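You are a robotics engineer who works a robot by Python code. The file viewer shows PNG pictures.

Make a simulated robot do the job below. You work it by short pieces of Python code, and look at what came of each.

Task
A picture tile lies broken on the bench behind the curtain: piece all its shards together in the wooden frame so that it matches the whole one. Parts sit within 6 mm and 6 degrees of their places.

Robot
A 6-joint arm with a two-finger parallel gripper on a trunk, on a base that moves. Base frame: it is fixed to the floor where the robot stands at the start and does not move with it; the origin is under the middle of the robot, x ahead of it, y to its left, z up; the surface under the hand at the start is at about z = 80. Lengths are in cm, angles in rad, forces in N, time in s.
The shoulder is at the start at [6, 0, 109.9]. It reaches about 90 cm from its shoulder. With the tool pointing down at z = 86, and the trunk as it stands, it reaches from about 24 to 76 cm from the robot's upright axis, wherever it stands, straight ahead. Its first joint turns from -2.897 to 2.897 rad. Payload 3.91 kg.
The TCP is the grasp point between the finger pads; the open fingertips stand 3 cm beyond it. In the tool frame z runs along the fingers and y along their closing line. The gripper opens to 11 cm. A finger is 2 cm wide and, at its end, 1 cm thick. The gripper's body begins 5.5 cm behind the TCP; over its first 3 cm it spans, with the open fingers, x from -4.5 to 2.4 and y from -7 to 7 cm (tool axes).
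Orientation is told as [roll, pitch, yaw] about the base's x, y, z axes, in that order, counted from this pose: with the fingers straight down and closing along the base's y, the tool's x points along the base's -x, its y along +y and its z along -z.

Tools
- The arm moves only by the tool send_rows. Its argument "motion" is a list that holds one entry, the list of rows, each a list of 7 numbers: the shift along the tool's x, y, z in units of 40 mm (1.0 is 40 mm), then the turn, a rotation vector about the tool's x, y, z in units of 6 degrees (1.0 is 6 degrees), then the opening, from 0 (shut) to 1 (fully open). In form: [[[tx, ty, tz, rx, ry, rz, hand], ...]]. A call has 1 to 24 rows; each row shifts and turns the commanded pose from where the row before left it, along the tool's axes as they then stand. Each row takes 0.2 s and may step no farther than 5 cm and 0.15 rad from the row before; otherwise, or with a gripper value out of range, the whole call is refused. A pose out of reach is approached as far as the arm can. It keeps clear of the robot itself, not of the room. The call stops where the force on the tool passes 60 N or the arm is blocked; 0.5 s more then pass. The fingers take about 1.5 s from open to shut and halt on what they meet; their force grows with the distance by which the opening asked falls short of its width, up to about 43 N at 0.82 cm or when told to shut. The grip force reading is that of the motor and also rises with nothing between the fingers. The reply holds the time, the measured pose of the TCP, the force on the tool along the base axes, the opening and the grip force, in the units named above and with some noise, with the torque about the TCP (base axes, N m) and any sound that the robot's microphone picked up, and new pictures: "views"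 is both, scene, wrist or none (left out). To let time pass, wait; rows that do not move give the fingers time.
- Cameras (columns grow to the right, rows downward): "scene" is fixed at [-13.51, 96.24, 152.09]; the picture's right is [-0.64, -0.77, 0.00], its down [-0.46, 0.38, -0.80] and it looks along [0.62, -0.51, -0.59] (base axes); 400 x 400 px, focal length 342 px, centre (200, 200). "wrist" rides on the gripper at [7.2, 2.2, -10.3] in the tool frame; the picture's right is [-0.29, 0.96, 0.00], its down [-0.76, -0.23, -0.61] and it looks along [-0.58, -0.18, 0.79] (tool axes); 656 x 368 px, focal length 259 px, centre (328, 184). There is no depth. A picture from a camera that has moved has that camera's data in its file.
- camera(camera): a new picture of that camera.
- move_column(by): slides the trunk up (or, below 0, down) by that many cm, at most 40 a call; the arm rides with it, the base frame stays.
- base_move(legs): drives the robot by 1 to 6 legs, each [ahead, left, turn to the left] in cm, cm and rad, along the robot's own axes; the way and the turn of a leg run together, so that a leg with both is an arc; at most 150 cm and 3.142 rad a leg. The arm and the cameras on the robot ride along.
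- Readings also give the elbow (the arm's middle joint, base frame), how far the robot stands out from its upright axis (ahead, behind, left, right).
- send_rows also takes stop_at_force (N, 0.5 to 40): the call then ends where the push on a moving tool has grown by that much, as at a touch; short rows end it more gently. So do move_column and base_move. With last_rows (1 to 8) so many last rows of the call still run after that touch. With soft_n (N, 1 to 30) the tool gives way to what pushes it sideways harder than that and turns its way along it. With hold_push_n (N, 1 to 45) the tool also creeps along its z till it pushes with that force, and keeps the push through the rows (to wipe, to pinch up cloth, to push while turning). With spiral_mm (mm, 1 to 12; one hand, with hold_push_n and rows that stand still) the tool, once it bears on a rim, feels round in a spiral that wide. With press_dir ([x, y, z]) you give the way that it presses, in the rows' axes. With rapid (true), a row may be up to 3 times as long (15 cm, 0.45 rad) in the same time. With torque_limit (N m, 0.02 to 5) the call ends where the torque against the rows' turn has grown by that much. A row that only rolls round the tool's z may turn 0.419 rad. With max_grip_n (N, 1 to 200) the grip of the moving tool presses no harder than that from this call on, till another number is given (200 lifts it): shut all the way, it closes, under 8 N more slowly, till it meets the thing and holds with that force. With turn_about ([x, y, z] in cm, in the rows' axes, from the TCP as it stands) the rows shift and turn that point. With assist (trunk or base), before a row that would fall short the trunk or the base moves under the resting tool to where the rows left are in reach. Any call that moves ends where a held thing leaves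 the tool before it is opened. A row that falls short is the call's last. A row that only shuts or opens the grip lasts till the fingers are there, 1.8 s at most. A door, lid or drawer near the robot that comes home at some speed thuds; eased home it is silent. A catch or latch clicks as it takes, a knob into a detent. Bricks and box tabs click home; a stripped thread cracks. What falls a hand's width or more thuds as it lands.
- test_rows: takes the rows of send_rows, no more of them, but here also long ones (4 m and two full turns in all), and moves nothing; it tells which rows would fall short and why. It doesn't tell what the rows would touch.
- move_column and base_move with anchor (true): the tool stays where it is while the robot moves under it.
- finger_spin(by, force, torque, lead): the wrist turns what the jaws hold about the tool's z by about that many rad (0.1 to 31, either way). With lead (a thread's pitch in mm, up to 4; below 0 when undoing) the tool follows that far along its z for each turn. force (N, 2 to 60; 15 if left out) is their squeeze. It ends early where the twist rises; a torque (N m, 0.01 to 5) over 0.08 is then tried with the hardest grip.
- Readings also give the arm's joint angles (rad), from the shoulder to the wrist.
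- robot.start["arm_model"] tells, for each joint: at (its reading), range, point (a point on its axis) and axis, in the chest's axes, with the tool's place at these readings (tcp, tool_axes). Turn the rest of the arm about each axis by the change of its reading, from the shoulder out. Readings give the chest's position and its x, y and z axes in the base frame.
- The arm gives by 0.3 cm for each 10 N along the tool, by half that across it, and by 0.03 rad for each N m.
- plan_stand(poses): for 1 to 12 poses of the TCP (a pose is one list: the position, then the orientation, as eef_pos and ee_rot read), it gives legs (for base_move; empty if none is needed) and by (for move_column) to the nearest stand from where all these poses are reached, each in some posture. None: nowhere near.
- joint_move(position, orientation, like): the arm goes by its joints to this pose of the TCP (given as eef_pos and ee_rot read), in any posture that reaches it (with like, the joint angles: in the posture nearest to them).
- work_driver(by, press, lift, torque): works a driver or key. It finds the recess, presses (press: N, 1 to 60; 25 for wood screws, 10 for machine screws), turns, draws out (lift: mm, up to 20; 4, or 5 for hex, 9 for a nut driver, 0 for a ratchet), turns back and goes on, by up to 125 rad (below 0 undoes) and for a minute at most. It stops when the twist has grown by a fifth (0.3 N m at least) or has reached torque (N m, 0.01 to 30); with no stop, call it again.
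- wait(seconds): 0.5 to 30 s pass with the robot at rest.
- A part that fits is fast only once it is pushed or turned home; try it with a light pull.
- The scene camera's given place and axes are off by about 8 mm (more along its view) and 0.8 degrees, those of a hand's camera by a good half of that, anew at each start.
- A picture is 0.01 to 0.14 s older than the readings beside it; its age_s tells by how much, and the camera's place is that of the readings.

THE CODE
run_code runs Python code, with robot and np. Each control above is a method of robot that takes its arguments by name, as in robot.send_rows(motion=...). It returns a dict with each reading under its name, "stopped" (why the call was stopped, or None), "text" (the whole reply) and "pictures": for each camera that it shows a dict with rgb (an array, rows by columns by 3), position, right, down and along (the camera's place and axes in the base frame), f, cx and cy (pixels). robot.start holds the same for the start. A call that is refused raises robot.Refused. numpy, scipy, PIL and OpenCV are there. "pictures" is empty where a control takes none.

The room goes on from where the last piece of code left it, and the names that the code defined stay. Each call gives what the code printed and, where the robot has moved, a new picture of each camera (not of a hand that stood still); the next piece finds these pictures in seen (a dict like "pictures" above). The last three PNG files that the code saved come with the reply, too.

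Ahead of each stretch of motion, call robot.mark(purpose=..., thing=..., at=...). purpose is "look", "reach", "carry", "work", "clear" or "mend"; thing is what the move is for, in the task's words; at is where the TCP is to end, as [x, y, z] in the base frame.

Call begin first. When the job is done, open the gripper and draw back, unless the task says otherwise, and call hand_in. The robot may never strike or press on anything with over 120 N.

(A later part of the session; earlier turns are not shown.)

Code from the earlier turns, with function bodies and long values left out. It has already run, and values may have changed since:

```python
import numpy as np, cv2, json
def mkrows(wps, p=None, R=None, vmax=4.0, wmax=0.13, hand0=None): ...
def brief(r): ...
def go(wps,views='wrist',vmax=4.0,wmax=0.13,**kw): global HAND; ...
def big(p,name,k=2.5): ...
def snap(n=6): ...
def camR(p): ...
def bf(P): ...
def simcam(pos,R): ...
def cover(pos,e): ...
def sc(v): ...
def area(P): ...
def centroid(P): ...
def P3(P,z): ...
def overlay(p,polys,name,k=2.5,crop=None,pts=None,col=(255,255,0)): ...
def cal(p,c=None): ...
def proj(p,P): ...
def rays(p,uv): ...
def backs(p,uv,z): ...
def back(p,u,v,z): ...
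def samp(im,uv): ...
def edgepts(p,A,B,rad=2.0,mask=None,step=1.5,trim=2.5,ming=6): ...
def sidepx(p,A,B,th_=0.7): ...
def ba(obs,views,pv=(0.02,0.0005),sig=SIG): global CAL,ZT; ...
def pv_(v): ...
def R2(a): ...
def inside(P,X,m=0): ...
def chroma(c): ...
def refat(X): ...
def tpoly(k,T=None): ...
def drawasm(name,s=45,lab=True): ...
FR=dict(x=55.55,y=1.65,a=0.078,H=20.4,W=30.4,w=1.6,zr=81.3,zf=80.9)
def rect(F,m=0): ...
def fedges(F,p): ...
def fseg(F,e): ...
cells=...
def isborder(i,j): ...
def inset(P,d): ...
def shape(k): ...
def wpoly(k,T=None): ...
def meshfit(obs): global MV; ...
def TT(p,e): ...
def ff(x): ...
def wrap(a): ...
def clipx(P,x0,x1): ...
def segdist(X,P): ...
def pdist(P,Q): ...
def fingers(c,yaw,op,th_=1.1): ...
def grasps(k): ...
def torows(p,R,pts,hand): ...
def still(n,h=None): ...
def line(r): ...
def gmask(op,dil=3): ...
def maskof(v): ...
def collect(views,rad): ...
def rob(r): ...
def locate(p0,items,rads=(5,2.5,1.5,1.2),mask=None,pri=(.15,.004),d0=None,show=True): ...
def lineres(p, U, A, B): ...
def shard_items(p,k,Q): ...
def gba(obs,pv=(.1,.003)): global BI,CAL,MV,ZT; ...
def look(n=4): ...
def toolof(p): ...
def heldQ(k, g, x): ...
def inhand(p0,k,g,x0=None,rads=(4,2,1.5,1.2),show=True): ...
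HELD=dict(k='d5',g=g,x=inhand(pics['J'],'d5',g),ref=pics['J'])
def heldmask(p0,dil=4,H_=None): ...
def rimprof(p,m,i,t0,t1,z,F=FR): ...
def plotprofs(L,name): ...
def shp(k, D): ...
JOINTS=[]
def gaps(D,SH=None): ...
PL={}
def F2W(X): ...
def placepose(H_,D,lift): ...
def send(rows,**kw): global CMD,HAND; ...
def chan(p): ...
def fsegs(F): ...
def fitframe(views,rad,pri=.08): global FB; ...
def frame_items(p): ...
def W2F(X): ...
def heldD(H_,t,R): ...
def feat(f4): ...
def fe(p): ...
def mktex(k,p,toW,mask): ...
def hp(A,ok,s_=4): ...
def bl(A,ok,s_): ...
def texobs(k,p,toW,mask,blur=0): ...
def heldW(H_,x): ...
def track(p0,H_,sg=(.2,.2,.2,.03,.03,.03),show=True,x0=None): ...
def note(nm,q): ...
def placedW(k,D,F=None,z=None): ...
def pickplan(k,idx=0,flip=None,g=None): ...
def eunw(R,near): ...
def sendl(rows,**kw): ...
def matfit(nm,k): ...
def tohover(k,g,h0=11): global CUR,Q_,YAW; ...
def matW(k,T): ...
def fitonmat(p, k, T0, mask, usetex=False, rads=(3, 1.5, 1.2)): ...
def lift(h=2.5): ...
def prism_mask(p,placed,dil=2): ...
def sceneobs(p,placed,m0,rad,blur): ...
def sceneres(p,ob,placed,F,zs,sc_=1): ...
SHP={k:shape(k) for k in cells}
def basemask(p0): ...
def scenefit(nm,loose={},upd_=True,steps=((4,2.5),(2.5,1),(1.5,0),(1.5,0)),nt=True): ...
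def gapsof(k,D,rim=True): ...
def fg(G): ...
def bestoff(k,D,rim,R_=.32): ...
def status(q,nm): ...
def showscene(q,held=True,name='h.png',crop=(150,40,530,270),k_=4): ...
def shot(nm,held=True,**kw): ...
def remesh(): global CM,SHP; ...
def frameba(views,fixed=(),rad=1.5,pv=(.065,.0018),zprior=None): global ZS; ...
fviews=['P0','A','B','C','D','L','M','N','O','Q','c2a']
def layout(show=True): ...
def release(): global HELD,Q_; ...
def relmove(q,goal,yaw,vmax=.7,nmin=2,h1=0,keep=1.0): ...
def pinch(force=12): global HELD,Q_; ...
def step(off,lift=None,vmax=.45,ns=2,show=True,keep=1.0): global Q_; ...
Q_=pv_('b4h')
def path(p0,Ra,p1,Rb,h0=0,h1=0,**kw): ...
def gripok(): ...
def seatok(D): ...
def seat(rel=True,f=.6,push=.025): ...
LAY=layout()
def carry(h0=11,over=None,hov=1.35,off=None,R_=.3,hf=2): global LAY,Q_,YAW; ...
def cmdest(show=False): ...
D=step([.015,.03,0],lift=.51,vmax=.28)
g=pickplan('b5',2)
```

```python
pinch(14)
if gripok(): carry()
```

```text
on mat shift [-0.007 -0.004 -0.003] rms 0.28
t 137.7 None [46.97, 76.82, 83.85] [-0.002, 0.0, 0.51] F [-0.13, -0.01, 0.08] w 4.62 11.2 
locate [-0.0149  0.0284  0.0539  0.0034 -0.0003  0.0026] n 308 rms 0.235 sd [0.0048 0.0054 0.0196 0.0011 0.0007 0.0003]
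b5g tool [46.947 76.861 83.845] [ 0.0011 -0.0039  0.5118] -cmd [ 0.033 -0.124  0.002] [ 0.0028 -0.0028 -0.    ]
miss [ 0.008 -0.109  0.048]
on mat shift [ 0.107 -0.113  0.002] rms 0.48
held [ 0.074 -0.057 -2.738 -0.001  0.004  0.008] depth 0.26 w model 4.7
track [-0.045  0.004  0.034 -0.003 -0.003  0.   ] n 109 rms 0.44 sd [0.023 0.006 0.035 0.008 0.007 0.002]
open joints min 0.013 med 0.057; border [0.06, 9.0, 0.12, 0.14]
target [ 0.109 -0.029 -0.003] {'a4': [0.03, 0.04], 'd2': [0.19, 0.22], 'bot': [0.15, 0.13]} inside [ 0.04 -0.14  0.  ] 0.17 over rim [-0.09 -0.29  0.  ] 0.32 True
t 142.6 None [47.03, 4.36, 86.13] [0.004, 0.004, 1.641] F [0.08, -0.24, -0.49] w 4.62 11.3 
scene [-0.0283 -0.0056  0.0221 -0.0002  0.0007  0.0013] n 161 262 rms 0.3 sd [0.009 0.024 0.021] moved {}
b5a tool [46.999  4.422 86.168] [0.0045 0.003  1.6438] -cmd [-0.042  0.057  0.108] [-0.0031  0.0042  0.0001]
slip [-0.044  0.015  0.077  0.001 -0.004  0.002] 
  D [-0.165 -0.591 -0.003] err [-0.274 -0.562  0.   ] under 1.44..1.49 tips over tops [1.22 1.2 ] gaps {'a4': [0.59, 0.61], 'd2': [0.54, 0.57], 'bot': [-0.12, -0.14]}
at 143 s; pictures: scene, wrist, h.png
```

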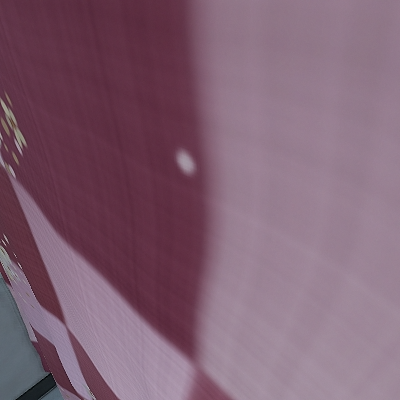

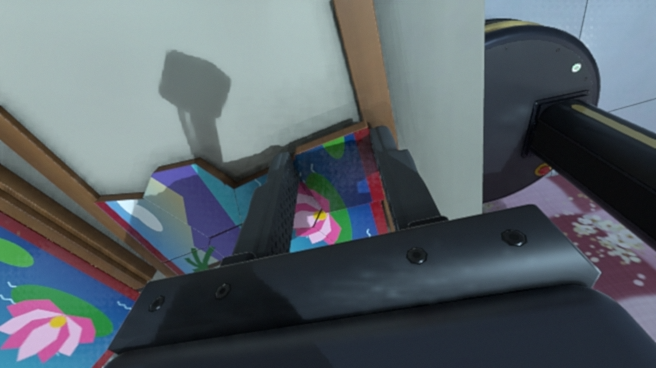

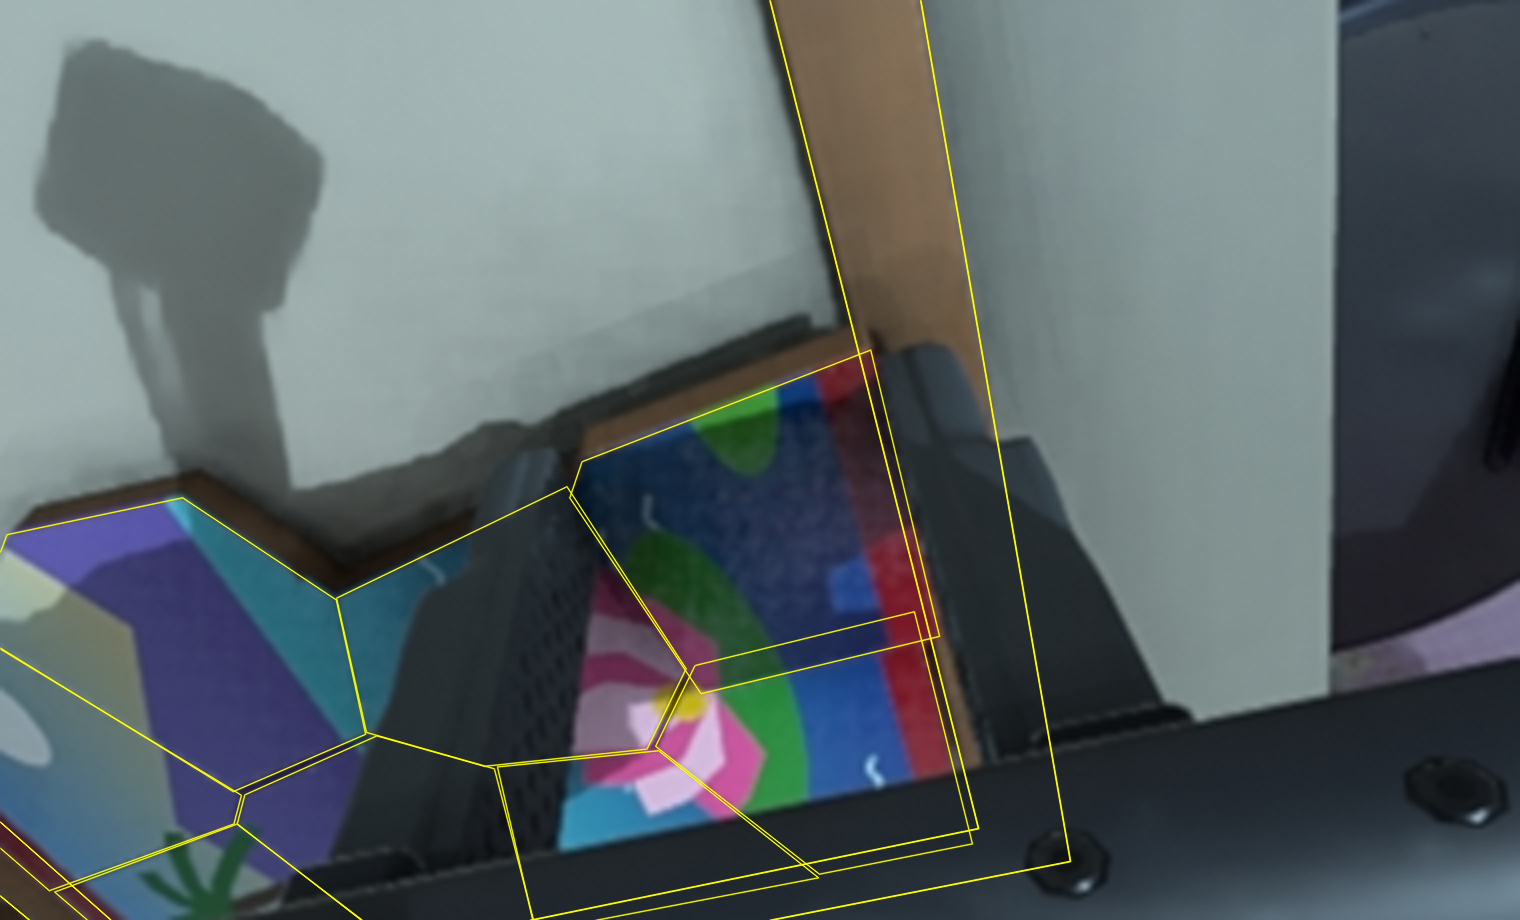

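```python
J,B=gaps(LAY,SHP); print([(a,b,j.round(2).tolist()) for (a,_,b,_),j in zip(JOINTS,J) if j.min()<.035 and not(a in PL and b in PL)])
seat(push=.05)
for i in range(3): pickplan('a3',i)
```

```text
[('a3', 'd1', [0.04, 0.01]), ('a3', 'c1', [0.03, 0.04]), ('c1', 'd4', [0.03, 0.03]), ('a4', 'b5', [0.03, 0.04])]
move [ 0.171  0.397 -0.862] -0.0004
t 143.9 None [47.15, 4.71, 85.29] [0.004, 0.004, 1.641] F [0.13, -0.21, -0.2] w 4.62 11.3 
scene [ 0.0169  0.026  -0.0079  0.0001  0.0015  0.001 ] n 150 244 rms 0.29 sd [0.009 0.023 0.02 ] moved {'b4': [0.007, -0.035, 0.001]}
b5s15 tool [47.215  4.782 85.365] [0.0047 0.0024 1.6442] -cmd [ 0.023 -0.009  0.102] [-0.0025  0.0044  0.0008]
miss [ 0.046 -0.037  0.06 ]
slip [-0.056  0.016  0.083 -0.006  0.002  0.001] 
  D [ 0.079 -0.249 -0.002] err [-0.03  -0.22   0.001] under 0.64..0.69 tips over tops [0.42 0.39] gaps {'a4': [0.26, 0.27], 'd2': [0.26, 0.28], 'bot': [0.12, 0.11]}
move [ 0.006  0.261 -0.12 ] -0.0008
t 145.1 None [47.17, 5.02, 85.3] [0.004, 0.004, 1.641] F [-0.07, -0.06, -0.59] w 4.62 11.6 
scene [ 0.0654 -0.0074 -0.0224 -0.0003  0.0009  0.0009] n 143 241 rms 0.28 sd [0.008 0.023 0.02 ] moved {}
b5s16 tool [47.208  5.068 85.207] [0.0048 0.0024 1.6444] -cmd [0.011 0.013 0.058] [-0.0023  0.0043  0.001 ]
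miss [-0.013  0.025 -0.038]
slip [-0.05   0.014  0.07  -0.    -0.004  0.002] 
  D [ 0.096  0.037 -0.002] err [-0.013  0.066  0.001] under 0.48..0.53 tips over tops [0.26 0.24] gaps {'a4': [-0.03, -0.01], 'd2': [0.2, 0.23], 'bot': [0.14, 0.12]}
t 145.8 None [47.16, 5.04, 85.34] [0.006, 0.002, 1.641] F [-0.01, 0.18, -0.14] w 5.46 0.1 
scene [ 0.0598 -0.002  -0.033  -0.0012 -0.0003  0.0006] n 146 363 rms 0.32 sd [0.008 0.022 0.019] moved {'b5': [0.039, -0.06, -0.017]}
b5r tool [47.19   5.091 85.238] [0.005  0.0021 1.644 ] -cmd [-0.006  0.034  0.084] [-0.0019  0.0045  0.0006]
track [-0.045  0.013  0.088  0.022 -0.007  0.001] n 78 rms 0.45 sd [0.034 0.01  0.061 0.017 0.014 0.003]
b5 D [ 0.135 -0.022 -0.019] drift [ 0.039 -0.06  -0.017] top height [0.17 0.13 0.04 0.03 0.08] gaps {'a4': [0.06, 0.01], 'd2': [0.21, 0.16], 'bot': [0.22, 0.12]}
a3 w 6.27 s -0.05 yS 3.08 yT 0.27 reach 33.7 65.9 clr [(0.21, 'a2'), (5.76, 'b3')]
a3 w 6.79 s -0.30 yS 0.40 yT -2.40 reach 33.5 66.4 clr [(0.28, 'a2'), (5.99, 'b3')]
a3 w 5.79 s 1.40 yS 1.32 yT -1.49 reach 33.0 65.1 clr [(2.04, 'a2'), (3.45, 'b3')]
at 146 s; pictures: scene, wrist, h.png
```

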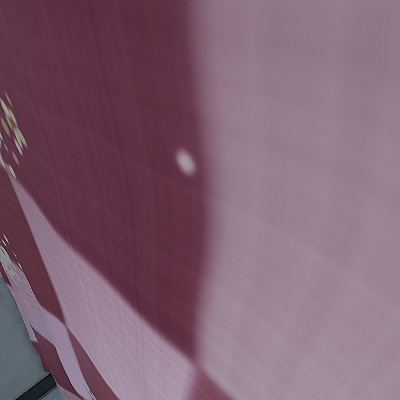

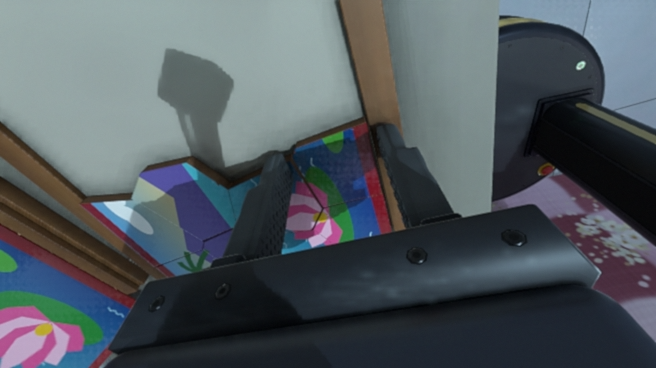

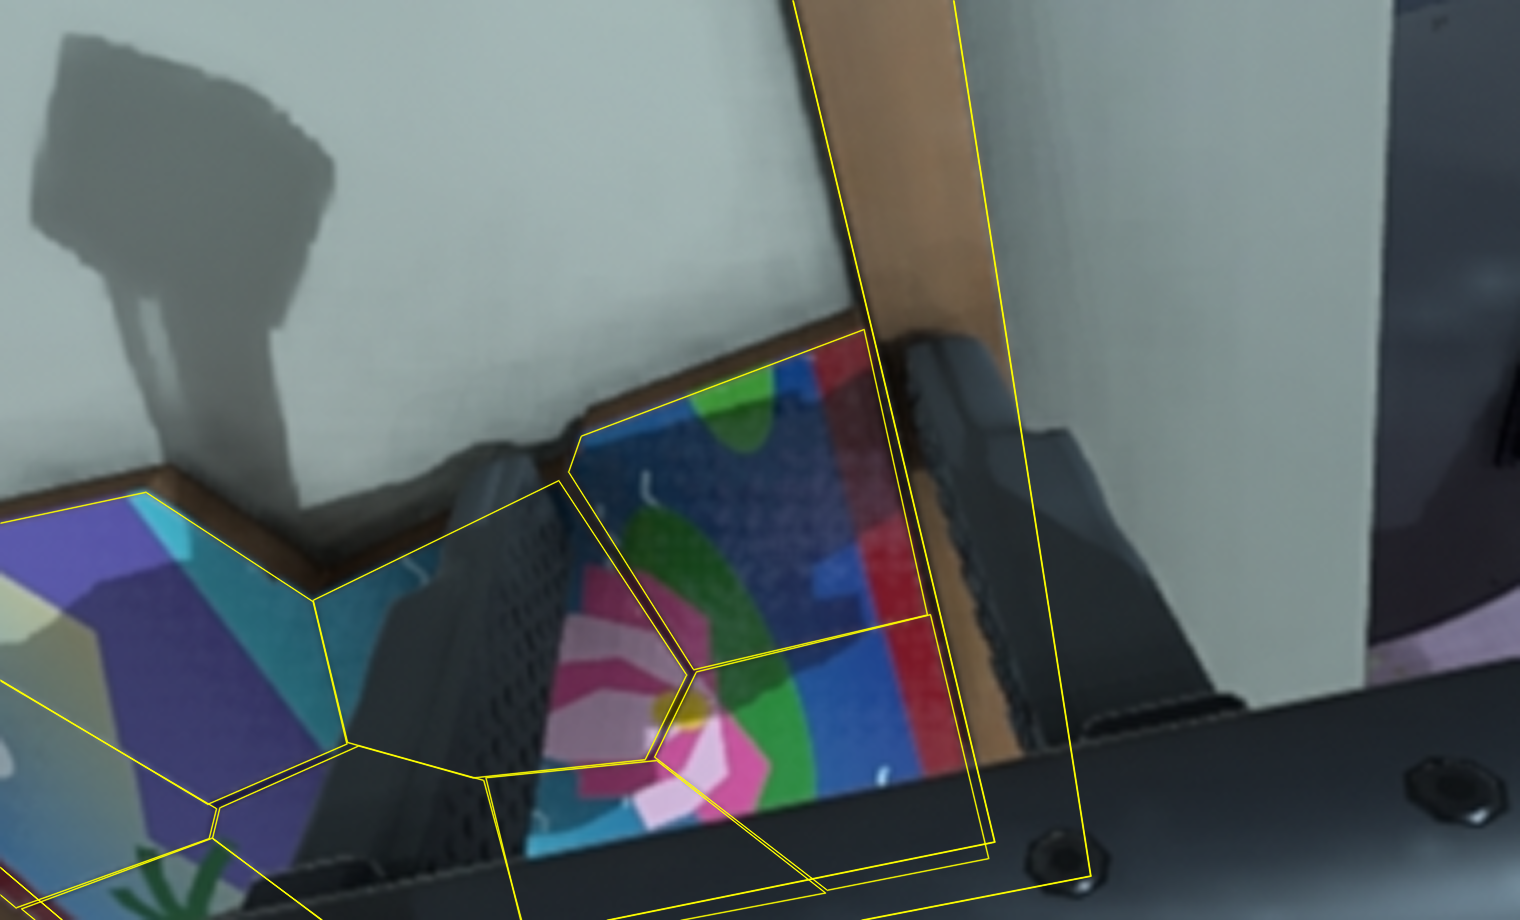

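```python
g=pickplan('a3',2); tohover('a3',g)
```

```text
a3 w 5.79 s 1.40 yS 1.32 yT -1.49 reach 33.0 65.1 clr [(2.04, 'a2'), (3.45, 'b3')]
t 149.9 None [40.53, 57.47, 85.4] [-0.001, 0.002, 1.32] F [0.01, -0.1, 0.01] w 6.7 0.1 
locate [-0.0276 -0.0015 -0.0025  0.0011  0.0004  0.0015] n 565 rms 0.301 sd [0.0047 0.0065 0.0087 0.0008 0.0005 0.0004]
a3h tool [40.508 57.553 85.354] [-0.0006  0.0007  1.3232] -cmd [-0.039 -0.049 -0.154] [-0.0009 -0.0003  0.0055]
at 150 s; pictures: scene, wrist, h.png
```

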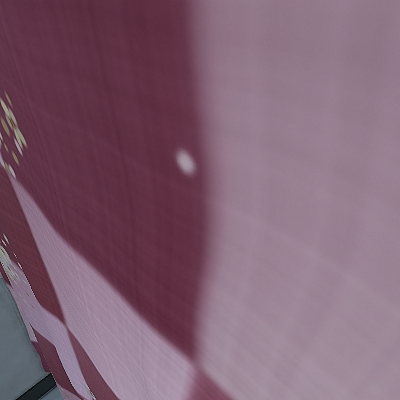

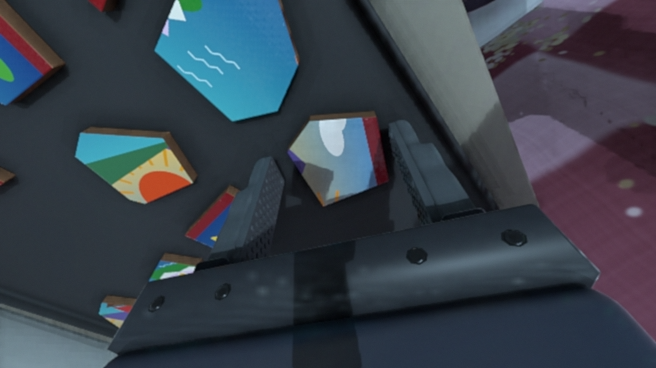

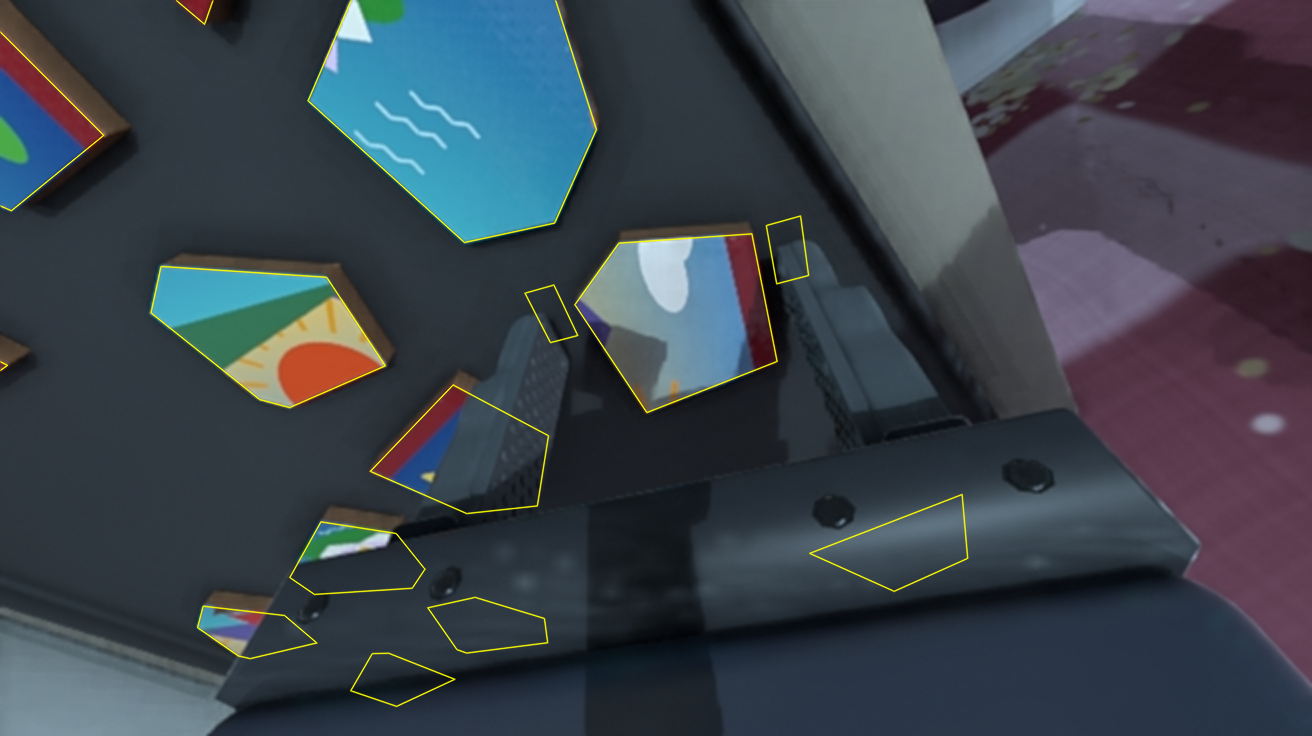

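```python
pinch(14)
if gripok(): carry()
```

```text
on mat shift [ 0.003  0.004 -0.004] rms 0.16
t 152.1 None [40.52, 57.39, 83.82] [-0.006, -0.001, 1.304] F [0.08, 0.02, 0.39] w 5.74 11.8 
locate [-0.0245  0.0126  0.0159  0.0033  0.0036  0.0014] n 412 rms 0.297 sd [0.0067 0.006  0.0155 0.0012 0.0007 0.0005]
a3g tool [40.554 57.549 83.868] [-0.0002 -0.0047  1.3067] -cmd [ 0.029 -0.059  0.008] [ 0.0045 -0.0014 -0.0011]
miss [ 0.048 -0.048  0.072]
on mat shift [ 0.111 -0.021  0.001] rms 0.41
held [ 0.029 -0.054 -2.762  0.     0.005  0.007] depth 0.24 w model 5.79
track [-0.024  0.005  0.022 -0.001  0.001  0.001] n 61 rms 0.45 sd [0.023 0.005 0.035 0.009 0.009 0.002]
open joints min 0.012 med 0.056; border [0.06, 9.0, 0.12, 0.14]
target [-0.031 -0.068 -0.002] {'d1': [0.01, 0.04], 'c5': [0.22, 0.22], 'top': [0.07, 0.06]} inside [-0.12 -0.27  0.  ] 0.16 over rim [ 0.19 -0.23  0.  ] 0.31 True
t 157.4 None [62.37, 3.32, 86.02] [-0.001, 0.003, -1.5] F [0.04, 0.18, -0.45] w 5.74 11.3 
scene [-0.0037  0.0396  0.0373  0.0005 -0.001   0.0007] n 104 393 rms 0.42 sd [0.014 0.019 0.021] moved {'b4': [-0.035, 0.006, 0.0], 'c5': [0.012, -0.036, -0.001], 'd2': [-0.023, 0.028, 0.002]}
a3a tool [62.453  3.36  86.008] [-0.      0.0027 -1.4985] -cmd [-0.134  0.059 -0.062] [ 0.0028  0.0001 -0.0028]
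slip [ 0.004 -0.001 -0.007 -0.003  0.006  0.   ] 
  D [ 0.306 -0.402 -0.005] err [ 0.337 -0.334 -0.003] under 1.25..1.30 tips over tops [1.05 1.05] gaps {'d1': [0.46, 0.48], 'c5': [0.44, 0.44], 'top': [-0.26, -0.28]}
at 157 s; pictures: scene, wrist, h.png
```

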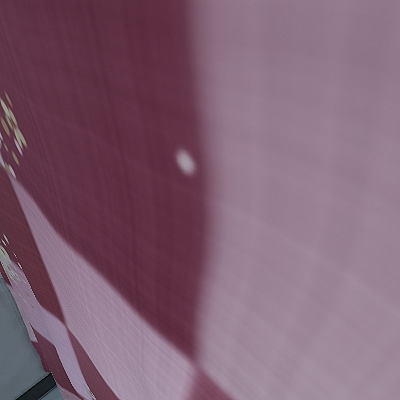

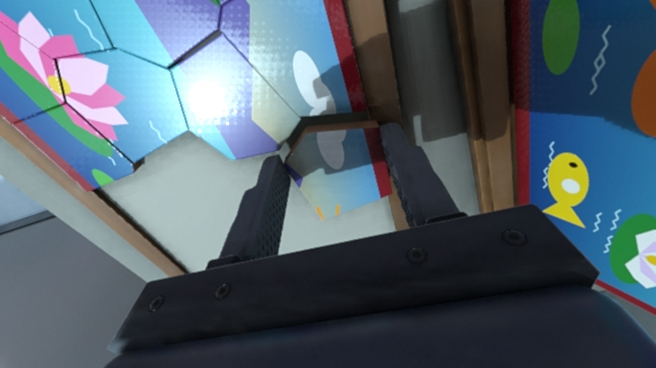

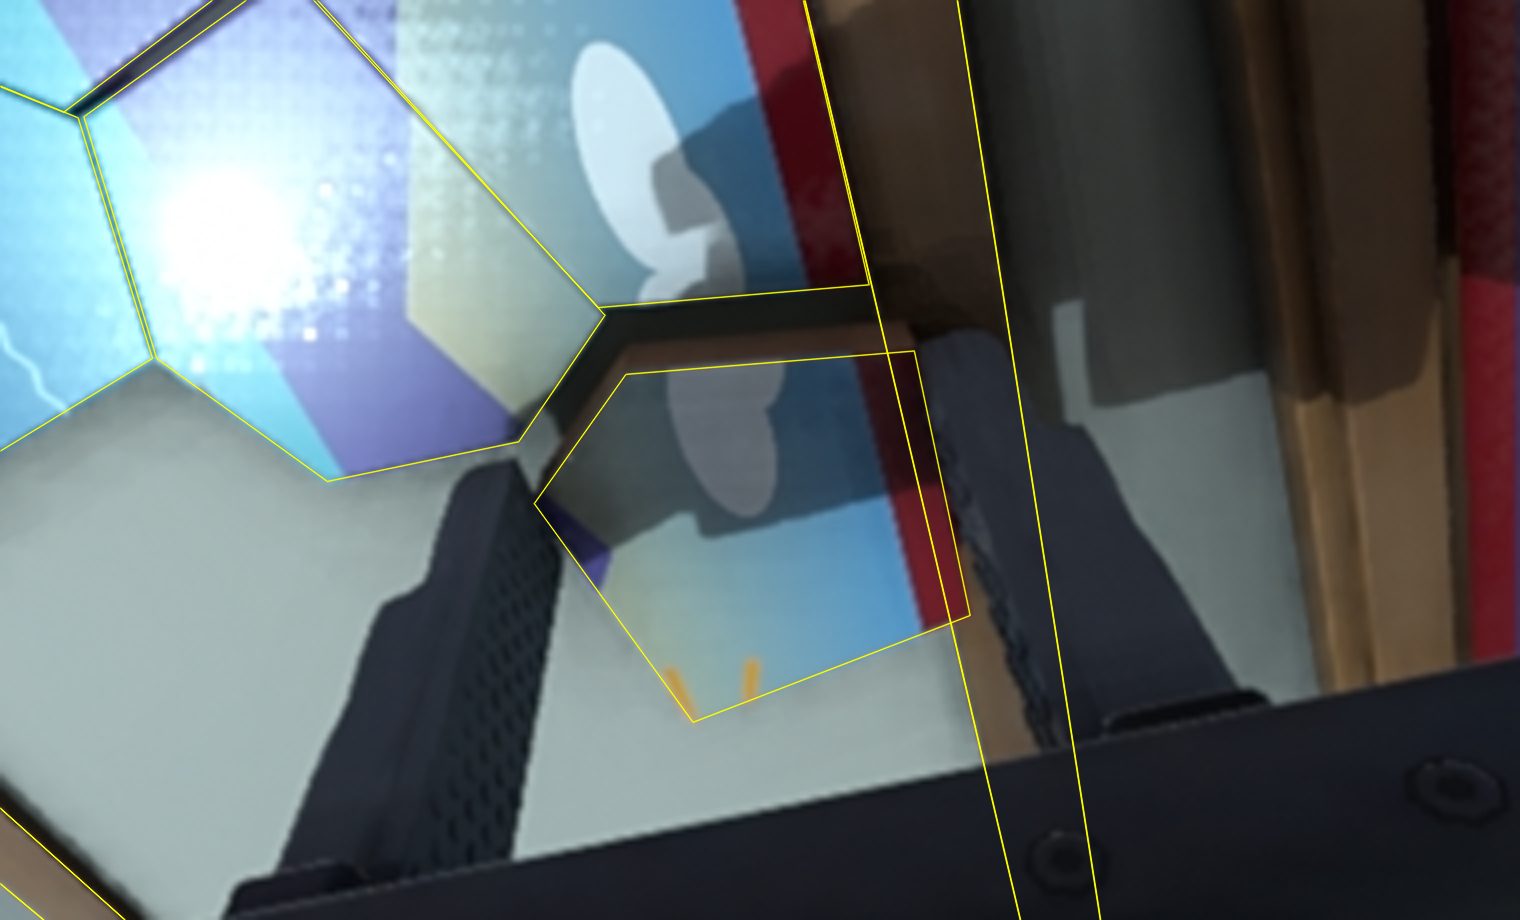

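```python
import inspect
print({k:v.round(3) for k,v in PL.items()}); print(LAY['a3'])
showscene(Q_)
```

```text
{'d5': array([0.005, 0.001, 0.   ]), 'c2': array([-0.106, -0.02 ,  0.009]), 'b4': array([ 0.048, -0.064, -0.015]), 'a4': array([ 0.159, -0.076, -0.006]), 'c5': array([ 0.001,  0.014, -0.004]), 'd1': array([ 0.155, -0.047, -0.012]), 'd2': array([ 0.206, -0.017, -0.007]), 'b5': array([ 0.141, -0.033, -0.021])}
[-0.0308328  -0.06792577 -0.00208459]
at 157 s; pictures: h.png
```

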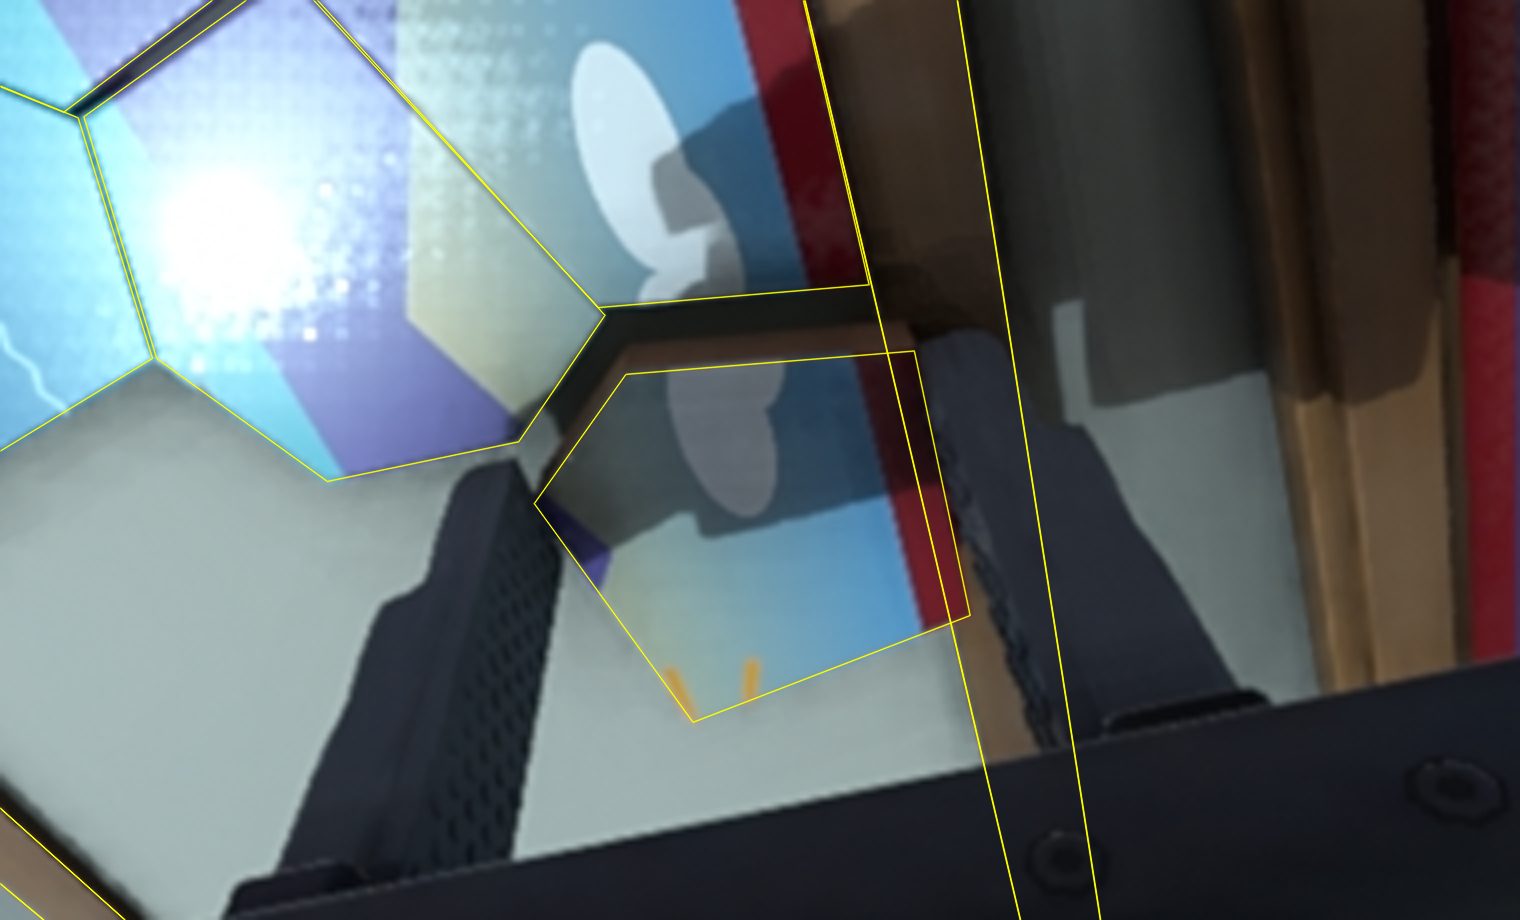

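```python
robot.mark(purpose='carry',thing='shard',at=[float(x) for x in placepose(HELD,LAY['a3'],.5)[0]])
seat(push=.08)
```

```text
move [-0.243  0.184 -0.679] 0.0025
t 158.7 None [62.03, 3.37, 85.38] [-0.001, 0.003, -1.5] F [-0.34, 0.15, -0.63] w 5.74 11.0 
scene [ 0.0656  0.0566  0.0901  0.0007 -0.0009  0.0004] n 97 394 rms 0.44 sd [0.012 0.015 0.021] moved {}
a3s17 tool [62.163  3.541 85.384] [-0.0003  0.0032 -1.4989] -cmd [-0.105  0.018  0.021] [ 0.0032  0.0005 -0.0056]
miss [-0.047 -0.003  0.055]
slip [ 0.004 -0.001 -0.007 -0.001  0.006  0.   ] 
  D [ 0.031 -0.196 -0.005] err [ 0.062 -0.128 -0.003] under 0.63..0.68 tips over tops [0.43 0.43] gaps {'d1': [0.11, 0.14], 'c5': [0.29, 0.3], 'top': [0.01, -0.01]}
move [-0.134  0.189 -0.115] 0.003
t 159.8 None [61.9, 3.65, 85.23] [-0.001, 0.003, -1.5] F [0.19, -0.13, -1.11] w 5.74 11.1 
scene [ 0.0368  0.0773  0.0273  0.0013 -0.0017 -0.0004] n 93 409 rms 0.47 sd [0.014 0.017 0.021] moved {'d1': [-0.047, 0.086, 0.001], 'd2': [-0.05, 0.013, 0.006]}
a3s18 tool [62.035  3.723 85.213] [-0.0004  0.0031 -1.4991] -cmd [-0.088  0.011 -0.035] [ 0.003   0.0006 -0.0057]
miss [ 0.007 -0.007 -0.056]
slip [ 0.003 -0.001 -0.005 -0.     0.006  0.   ] 
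  D [-0.081 -0.004 -0.005] err [-0.05   0.064 -0.003] under 0.46..0.51 tips over tops [0.25 0.26] gaps {'d1': [-0.01, 0.01], 'c5': [0.11, 0.12], 'top': [0.13, 0.1]}
t 160.6 None [61.92, 3.66, 85.24] [-0.003, 0.003, -1.5] F [-0.07, 0.21, -0.42] w 6.45 0.1 
scene [ 0.0337  0.0791  0.0313  0.0014 -0.0025 -0.0005] n 89 469 rms 0.42 sd [0.012 0.015 0.018] moved {}
a3r tool [62.052  3.733 85.226] [-0.0011  0.0034 -1.4991] -cmd [-0.062  0.021 -0.023] [ 0.0033  0.0012 -0.0056]
track [ 0.022 -0.002 -0.035 -0.009  0.018  0.001] n 60 rms 0.42 sd [0.025 0.006 0.041 0.015 0.018 0.002]
a3 D [-0.059  0.008 -0.013] drift [ 0.023  0.012 -0.008] top height [ 0.01 -0.   -0.1  -0.13 -0.04] gaps {'d1': [0.01, 0.01], 'c5': [0.11, 0.09], 'top': [0.12, 0.06]}
at 161 s; pictures: scene, wrist, h.png
```

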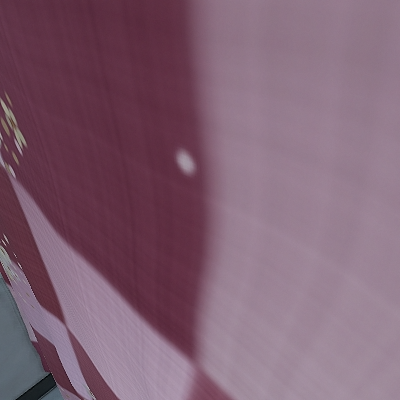

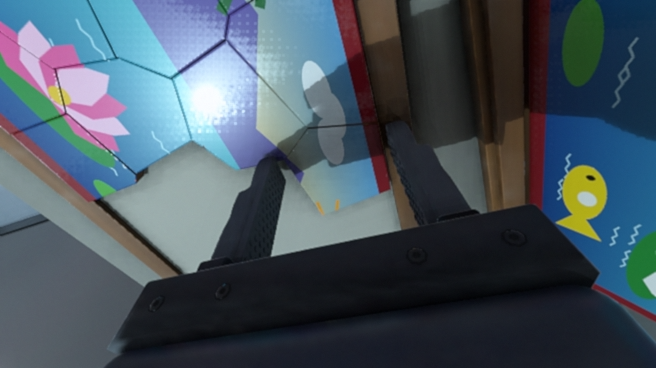

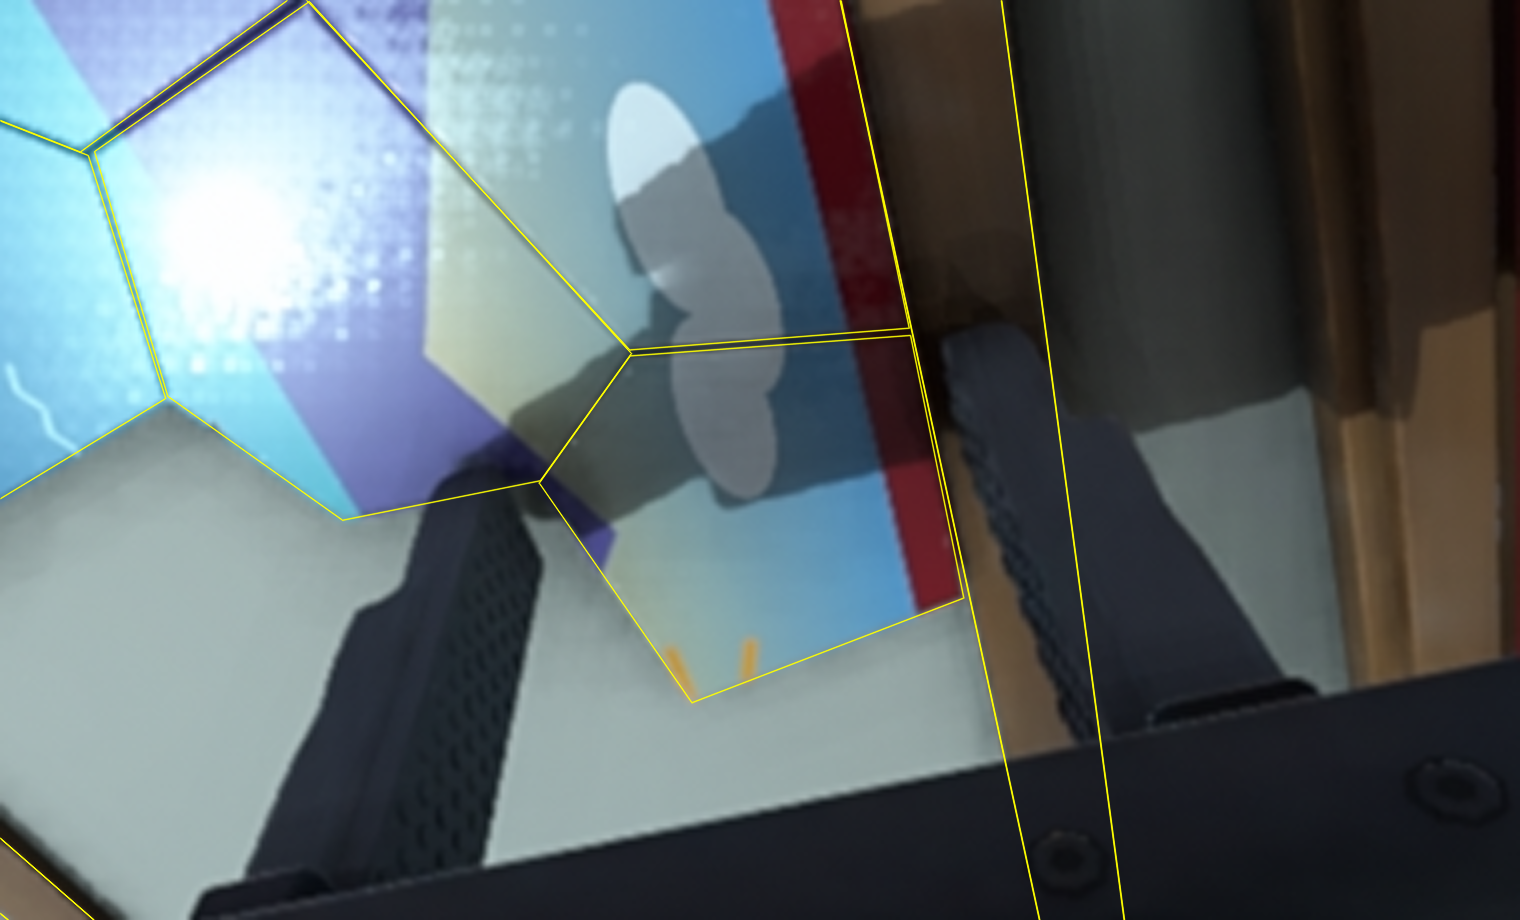

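```python
for k in ['d3','c4','a1']:
    for i in range(3):
        try: pickplan(k,i)
        except Exception as e: print(k,i,e)
LAY=layout()
for k in ['d3','c4','a1']: print(k,LAY[k].round(3),fg(gapsof(k,LAY[k])))
```

```text
d3 w 5.50 s 0.00 yS -0.16 yT -1.33 reach 64.1 63.1 clr [(2.68, 'd4'), (5.3, 'c3')]
d3 w 5.93 s -0.40 yS 0.44 yT -0.73 reach 63.9 63.0 clr [(1.5, 'd4'), (5.11, 'c3')]
d3 w 6.01 s 0.45 yS -0.80 yT -1.97 reach 64.9 64.0 clr [(3.37, 'c3'), (4.42, 'd4')]
c4 w 6.23 s 0.00 yS -1.14 yT 1.17 reach 56.7 57.9 clr [(1.72, 'd4'), (3.9, 'c3')]
c4 w 5.93 s -0.35 yS -2.02 yT 0.28 reach 55.7 58.9 clr [(3.0, 'c3'), (3.18, 'd4')]
c4 w 5.65 s 0.35 yS -0.30 yT 2.00 reach 55.7 58.8 clr [(0.99, 'c3'), (4.62, 'd4')]
a1 w 7.39 s 0.25 yS -2.15 yT 0.89 reach 33.8 56.5 clr [(2.31, 'b1'), (2.87, 'a2')]
a1 w 6.90 s 0.00 yS 0.27 yT -2.97 reach 33.6 56.9 clr [(0.68, 'a2'), (5.08, 'b1')]
a1 w 6.90 s 0.00 yS 0.28 yT -2.96 reach 33.6 56.9 clr [(0.67, 'a2'), (5.01, 'b1')]
open joints min 0.016 med 0.058; border [0.08, 9.0, 0.11, 0.15]
d3 [ 0.007  0.04  -0.009] {'a3': [0.02, 0.04], 'd1': [0.09, 0.11]}
c4 [ 0.081  0.005 -0.005] {'d1': [0.12, 0.15], 'd2': [0.1, 0.07], 'b5': [0.02, 0.03]}
a1 [ 0.099  0.007 -0.005] {'b5': [0.02, 0.09], 'bot': [0.15, 0.11]}
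at 161 s; pictures: none, as the robot has not moved
```

```python
import cv2
from PIL import Image
def diagram(gs=[],name='d.png'):
    S=40; im=np.full((900,1300,3),255,np.uint8)
    to=lambda P:np.int32(np.c_[650-P[:,1]*S,450-P[:,0]*S]*8)
    for k in cells:
        D=PL.get(k,LAY.get(k)); P=shp(k,D)
        cv2.fillPoly(im,[to(P)],(190,220,255) if k in PL else (240,240,240),shift=3)
    for k in cells:
        D=PL.get(k,LAY.get(k)); P=shp(k,D)
        cv2.polylines(im,[to(P)],True,(0,0,0),1,cv2.LINE_AA,shift=3); c=to(P.mean(0)[None])[0]//8; cv2.putText(im,k,(int(c[0])-15,int(c[1])),0,.8,(0,0,0),2)
    H,W=FR['H']/2,FR['W']/2; cv2.polylines(im,[to(np.array([[H,W],[H,-W],[-H,-W],[-H,W]]))],True,(150,80,0),1,cv2.LINE_AA,shift=3)
    for n,g in enumerate(gs):
        for f in fingers(g['c'],g['a'],g['w'],1): cv2.polylines(im,[to(np.array(f))],True,[(255,0,0),(0,160,0),(0,0,255)][n%3],2,cv2.LINE_AA,shift=3)
    Image.fromarray(im).save(name)
diagram([grasps(k)[i] for k in ['d3','c4','a1'] for i in range(3)])
for k in ['d3','c4','a1']:
    for g in grasps(k)[:3]: print({a:(np.round(b,2) if a not in('k','clr') else b) for a,b in g.items()})
```

```text
{'k': 'd3', 'cost': np.float64(0.01), 'edge': np.int64(4), 'a': np.float64(1.73), 's': np.float64(0.0), 'w': np.float64(5.5), 'c': array([ 1.76, -1.09]), 'mar': np.float64(0.9), 'sl': np.int64(0), 'ov': np.float64(1.86), 'vx': np.float64(-0.03), 'clr': [(np.float64(0.76), 'd2'), (np.float64(2.64), 'd4')]}
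{'k': 'd3', 'cost': np.float64(0.46), 'edge': np.int64(1), 'a': np.float64(-0.82), 's': np.float64(-0.4), 'w': np.float64(5.93), 'c': array([ 2.16, -0.53]), 'mar': np.float64(0.61), 'sl': np.int64(0), 'ov': np.float64(1.86), 'vx': np.float64(-0.72), 'clr': [(np.float64(0.97), 'd2'), (np.float64(1.45), 'd4')]}
{'k': 'd3', 'cost': np.float64(0.53), 'edge': np.int64(0), 'a': np.float64(-2.06), 's': np.float64(0.45), 'w': np.float64(6.01), 'c': array([ 2.41, -1.63]), 'mar': np.float64(0.59), 'sl': np.int64(0), 'ov': np.float64(1.86), 'vx': np.float64(0.79), 'clr': [(np.float64(2.71), 'd2'), (np.float64(3.34), 'c3')]}
{'k': 'c4', 'cost': np.float64(0.03), 'edge': np.int64(3), 'a': np.float64(1.08), 's': np.float64(0.0), 'w': np.float64(6.23), 'c': array([-2.8 ,  1.83]), 'mar': np.float64(0.81), 'sl': np.int64(0), 'ov': np.float64(1.86), 'vx': np.float64(-0.12), 'clr': [(np.float64(1.67), 'd4'), (np.float64(3.17), 'b4')]}
{'k': 'c4', 'cost': np.float64(0.41), 'edge': np.int64(5), 'a': np.float64(-2.95), 's': np.float64(-0.35), 'w': np.float64(5.93), 'c': array([-1.93,  1.33]), 'mar': np.float64(0.61), 'sl': np.int64(0), 'ov': np.float64(1.86), 'vx': np.float64(-0.67), 'clr': [(np.float64(2.1), 'b4'), (np.float64(2.87), 'c5')]}
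{'k': 'c4', 'cost': np.float64(0.41), 'edge': np.int64(1), 'a': np.float64(-1.22), 's': np.float64(0.35), 'w': np.float64(5.65), 'c': array([-1.94,  1.36]), 'mar': np.float64(0.6), 'sl': np.int64(0), 'ov': np.float64(1.86), 'vx': np.float64(0.68), 'clr': [(np.float64(0.96), 'c3'), (np.float64(2.56), 'c5')]}
{'k': 'a1', 'cost': np.float64(0.32), 'edge': np.int64(2), 'a': np.float64(0.81), 's': np.float64(0.25), 'w': np.float64(7.39), 'c': array([-7.53, -0.07]), 'mar': np.float64(0.63), 'sl': np.int64(0), 'ov': np.float64(1.86), 'vx': np.float64(0.55), 'clr': [(np.float64(2.31), 'b1'), (np.float64(2.86), 'a2')]}
{'k': 'a1', 'cost': np.float64(0.69), 'edge': np.int64(1), 'a': np.float64(0.09), 's': np.float64(0.0), 'w': np.float64(6.9), 'c': array([-7.4 , -0.48]), 'mar': np.float64(-0.0), 'sl': np.float64(0.02), 'ov': np.float64(1.86), 'vx': np.float64(0.93), 'clr': [(np.float64(0.63), 'a2'), (np.float64(5.11), 'b1')]}
{'k': 'a1', 'cost': np.float64(0.69), 'edge': np.int64(4), 'a': np.float64(-3.04), 's': np.float64(0.0), 'w': np.float64(6.9), 'c': array([-7.4, -0.5]), 'mar': np.float64(0.0), 'sl': np.float64(0.02), 'ov': np.float64(1.86), 'vx': np.float64(-0.93), 'clr': [(np.float64(0.62), 'a2'), (np.float64(5.04), 'b1')]}
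at 161 s; pictures: d.png
```

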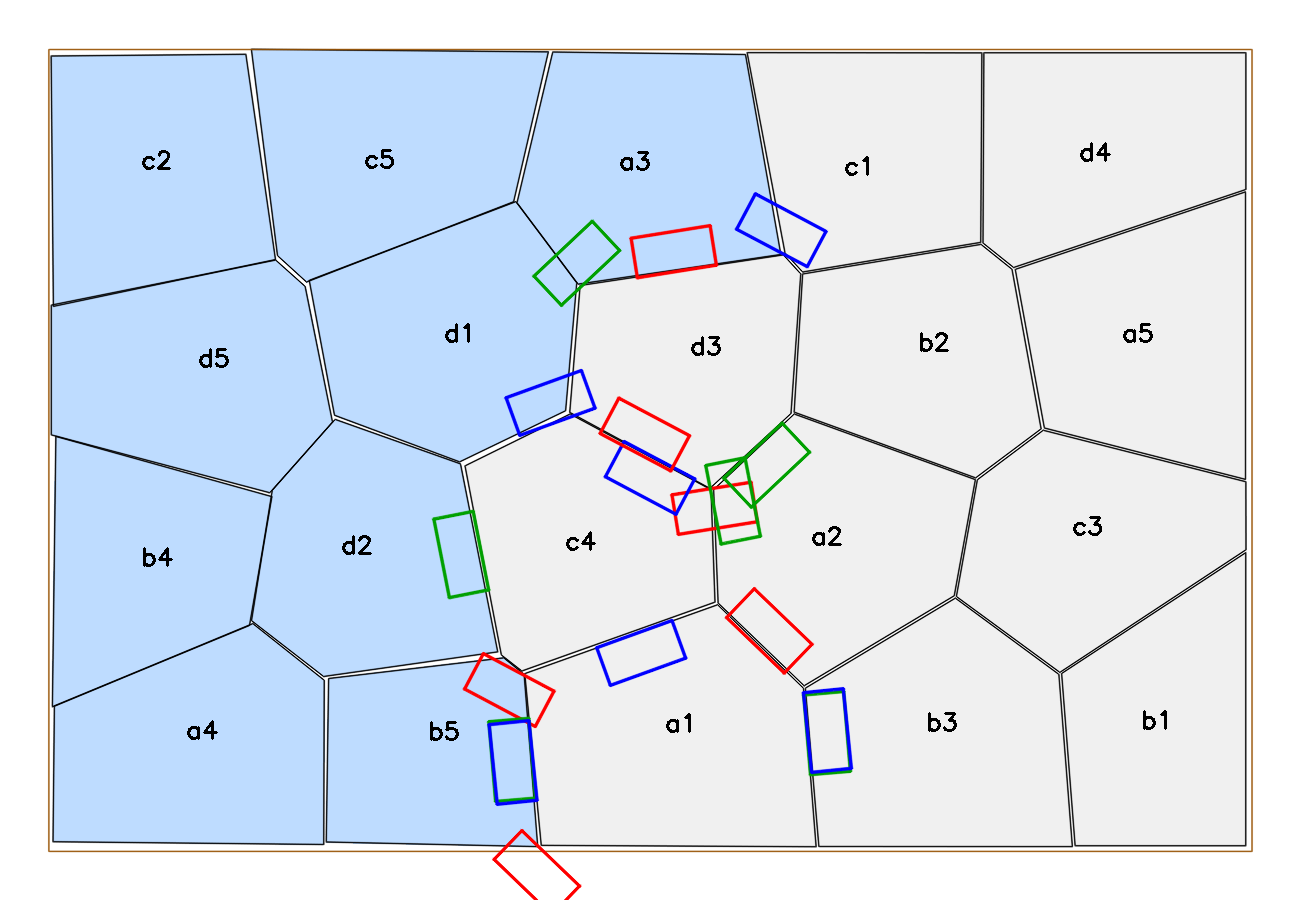

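```python
k='d3'; g=pickplan(k,0); tohover(k,g)
```

```text
d3 w 5.50 s 0.00 yS -0.16 yT -1.33 reach 64.1 63.1 clr [(2.68, 'd4'), (5.3, 'c3')]
t 165.2 None [71.41, 63.9, 85.52] [-0.001, -0.001, -0.158] F [0.0, 0.47, -0.03] w 6.45 0.0 
locate [-0.034   0.0399 -0.0775 -0.0007 -0.0004  0.0004] n 478 rms 0.311 sd [0.0071 0.0038 0.0052 0.0004 0.0012 0.0003]
d3h tool [71.394 63.95  85.416] [-0.0026 -0.0004 -0.1568] -cmd [-0.012  0.085 -0.085] [-0.0025  0.      0.0003]
at 165 s; pictures: scene, wrist, h.png
```

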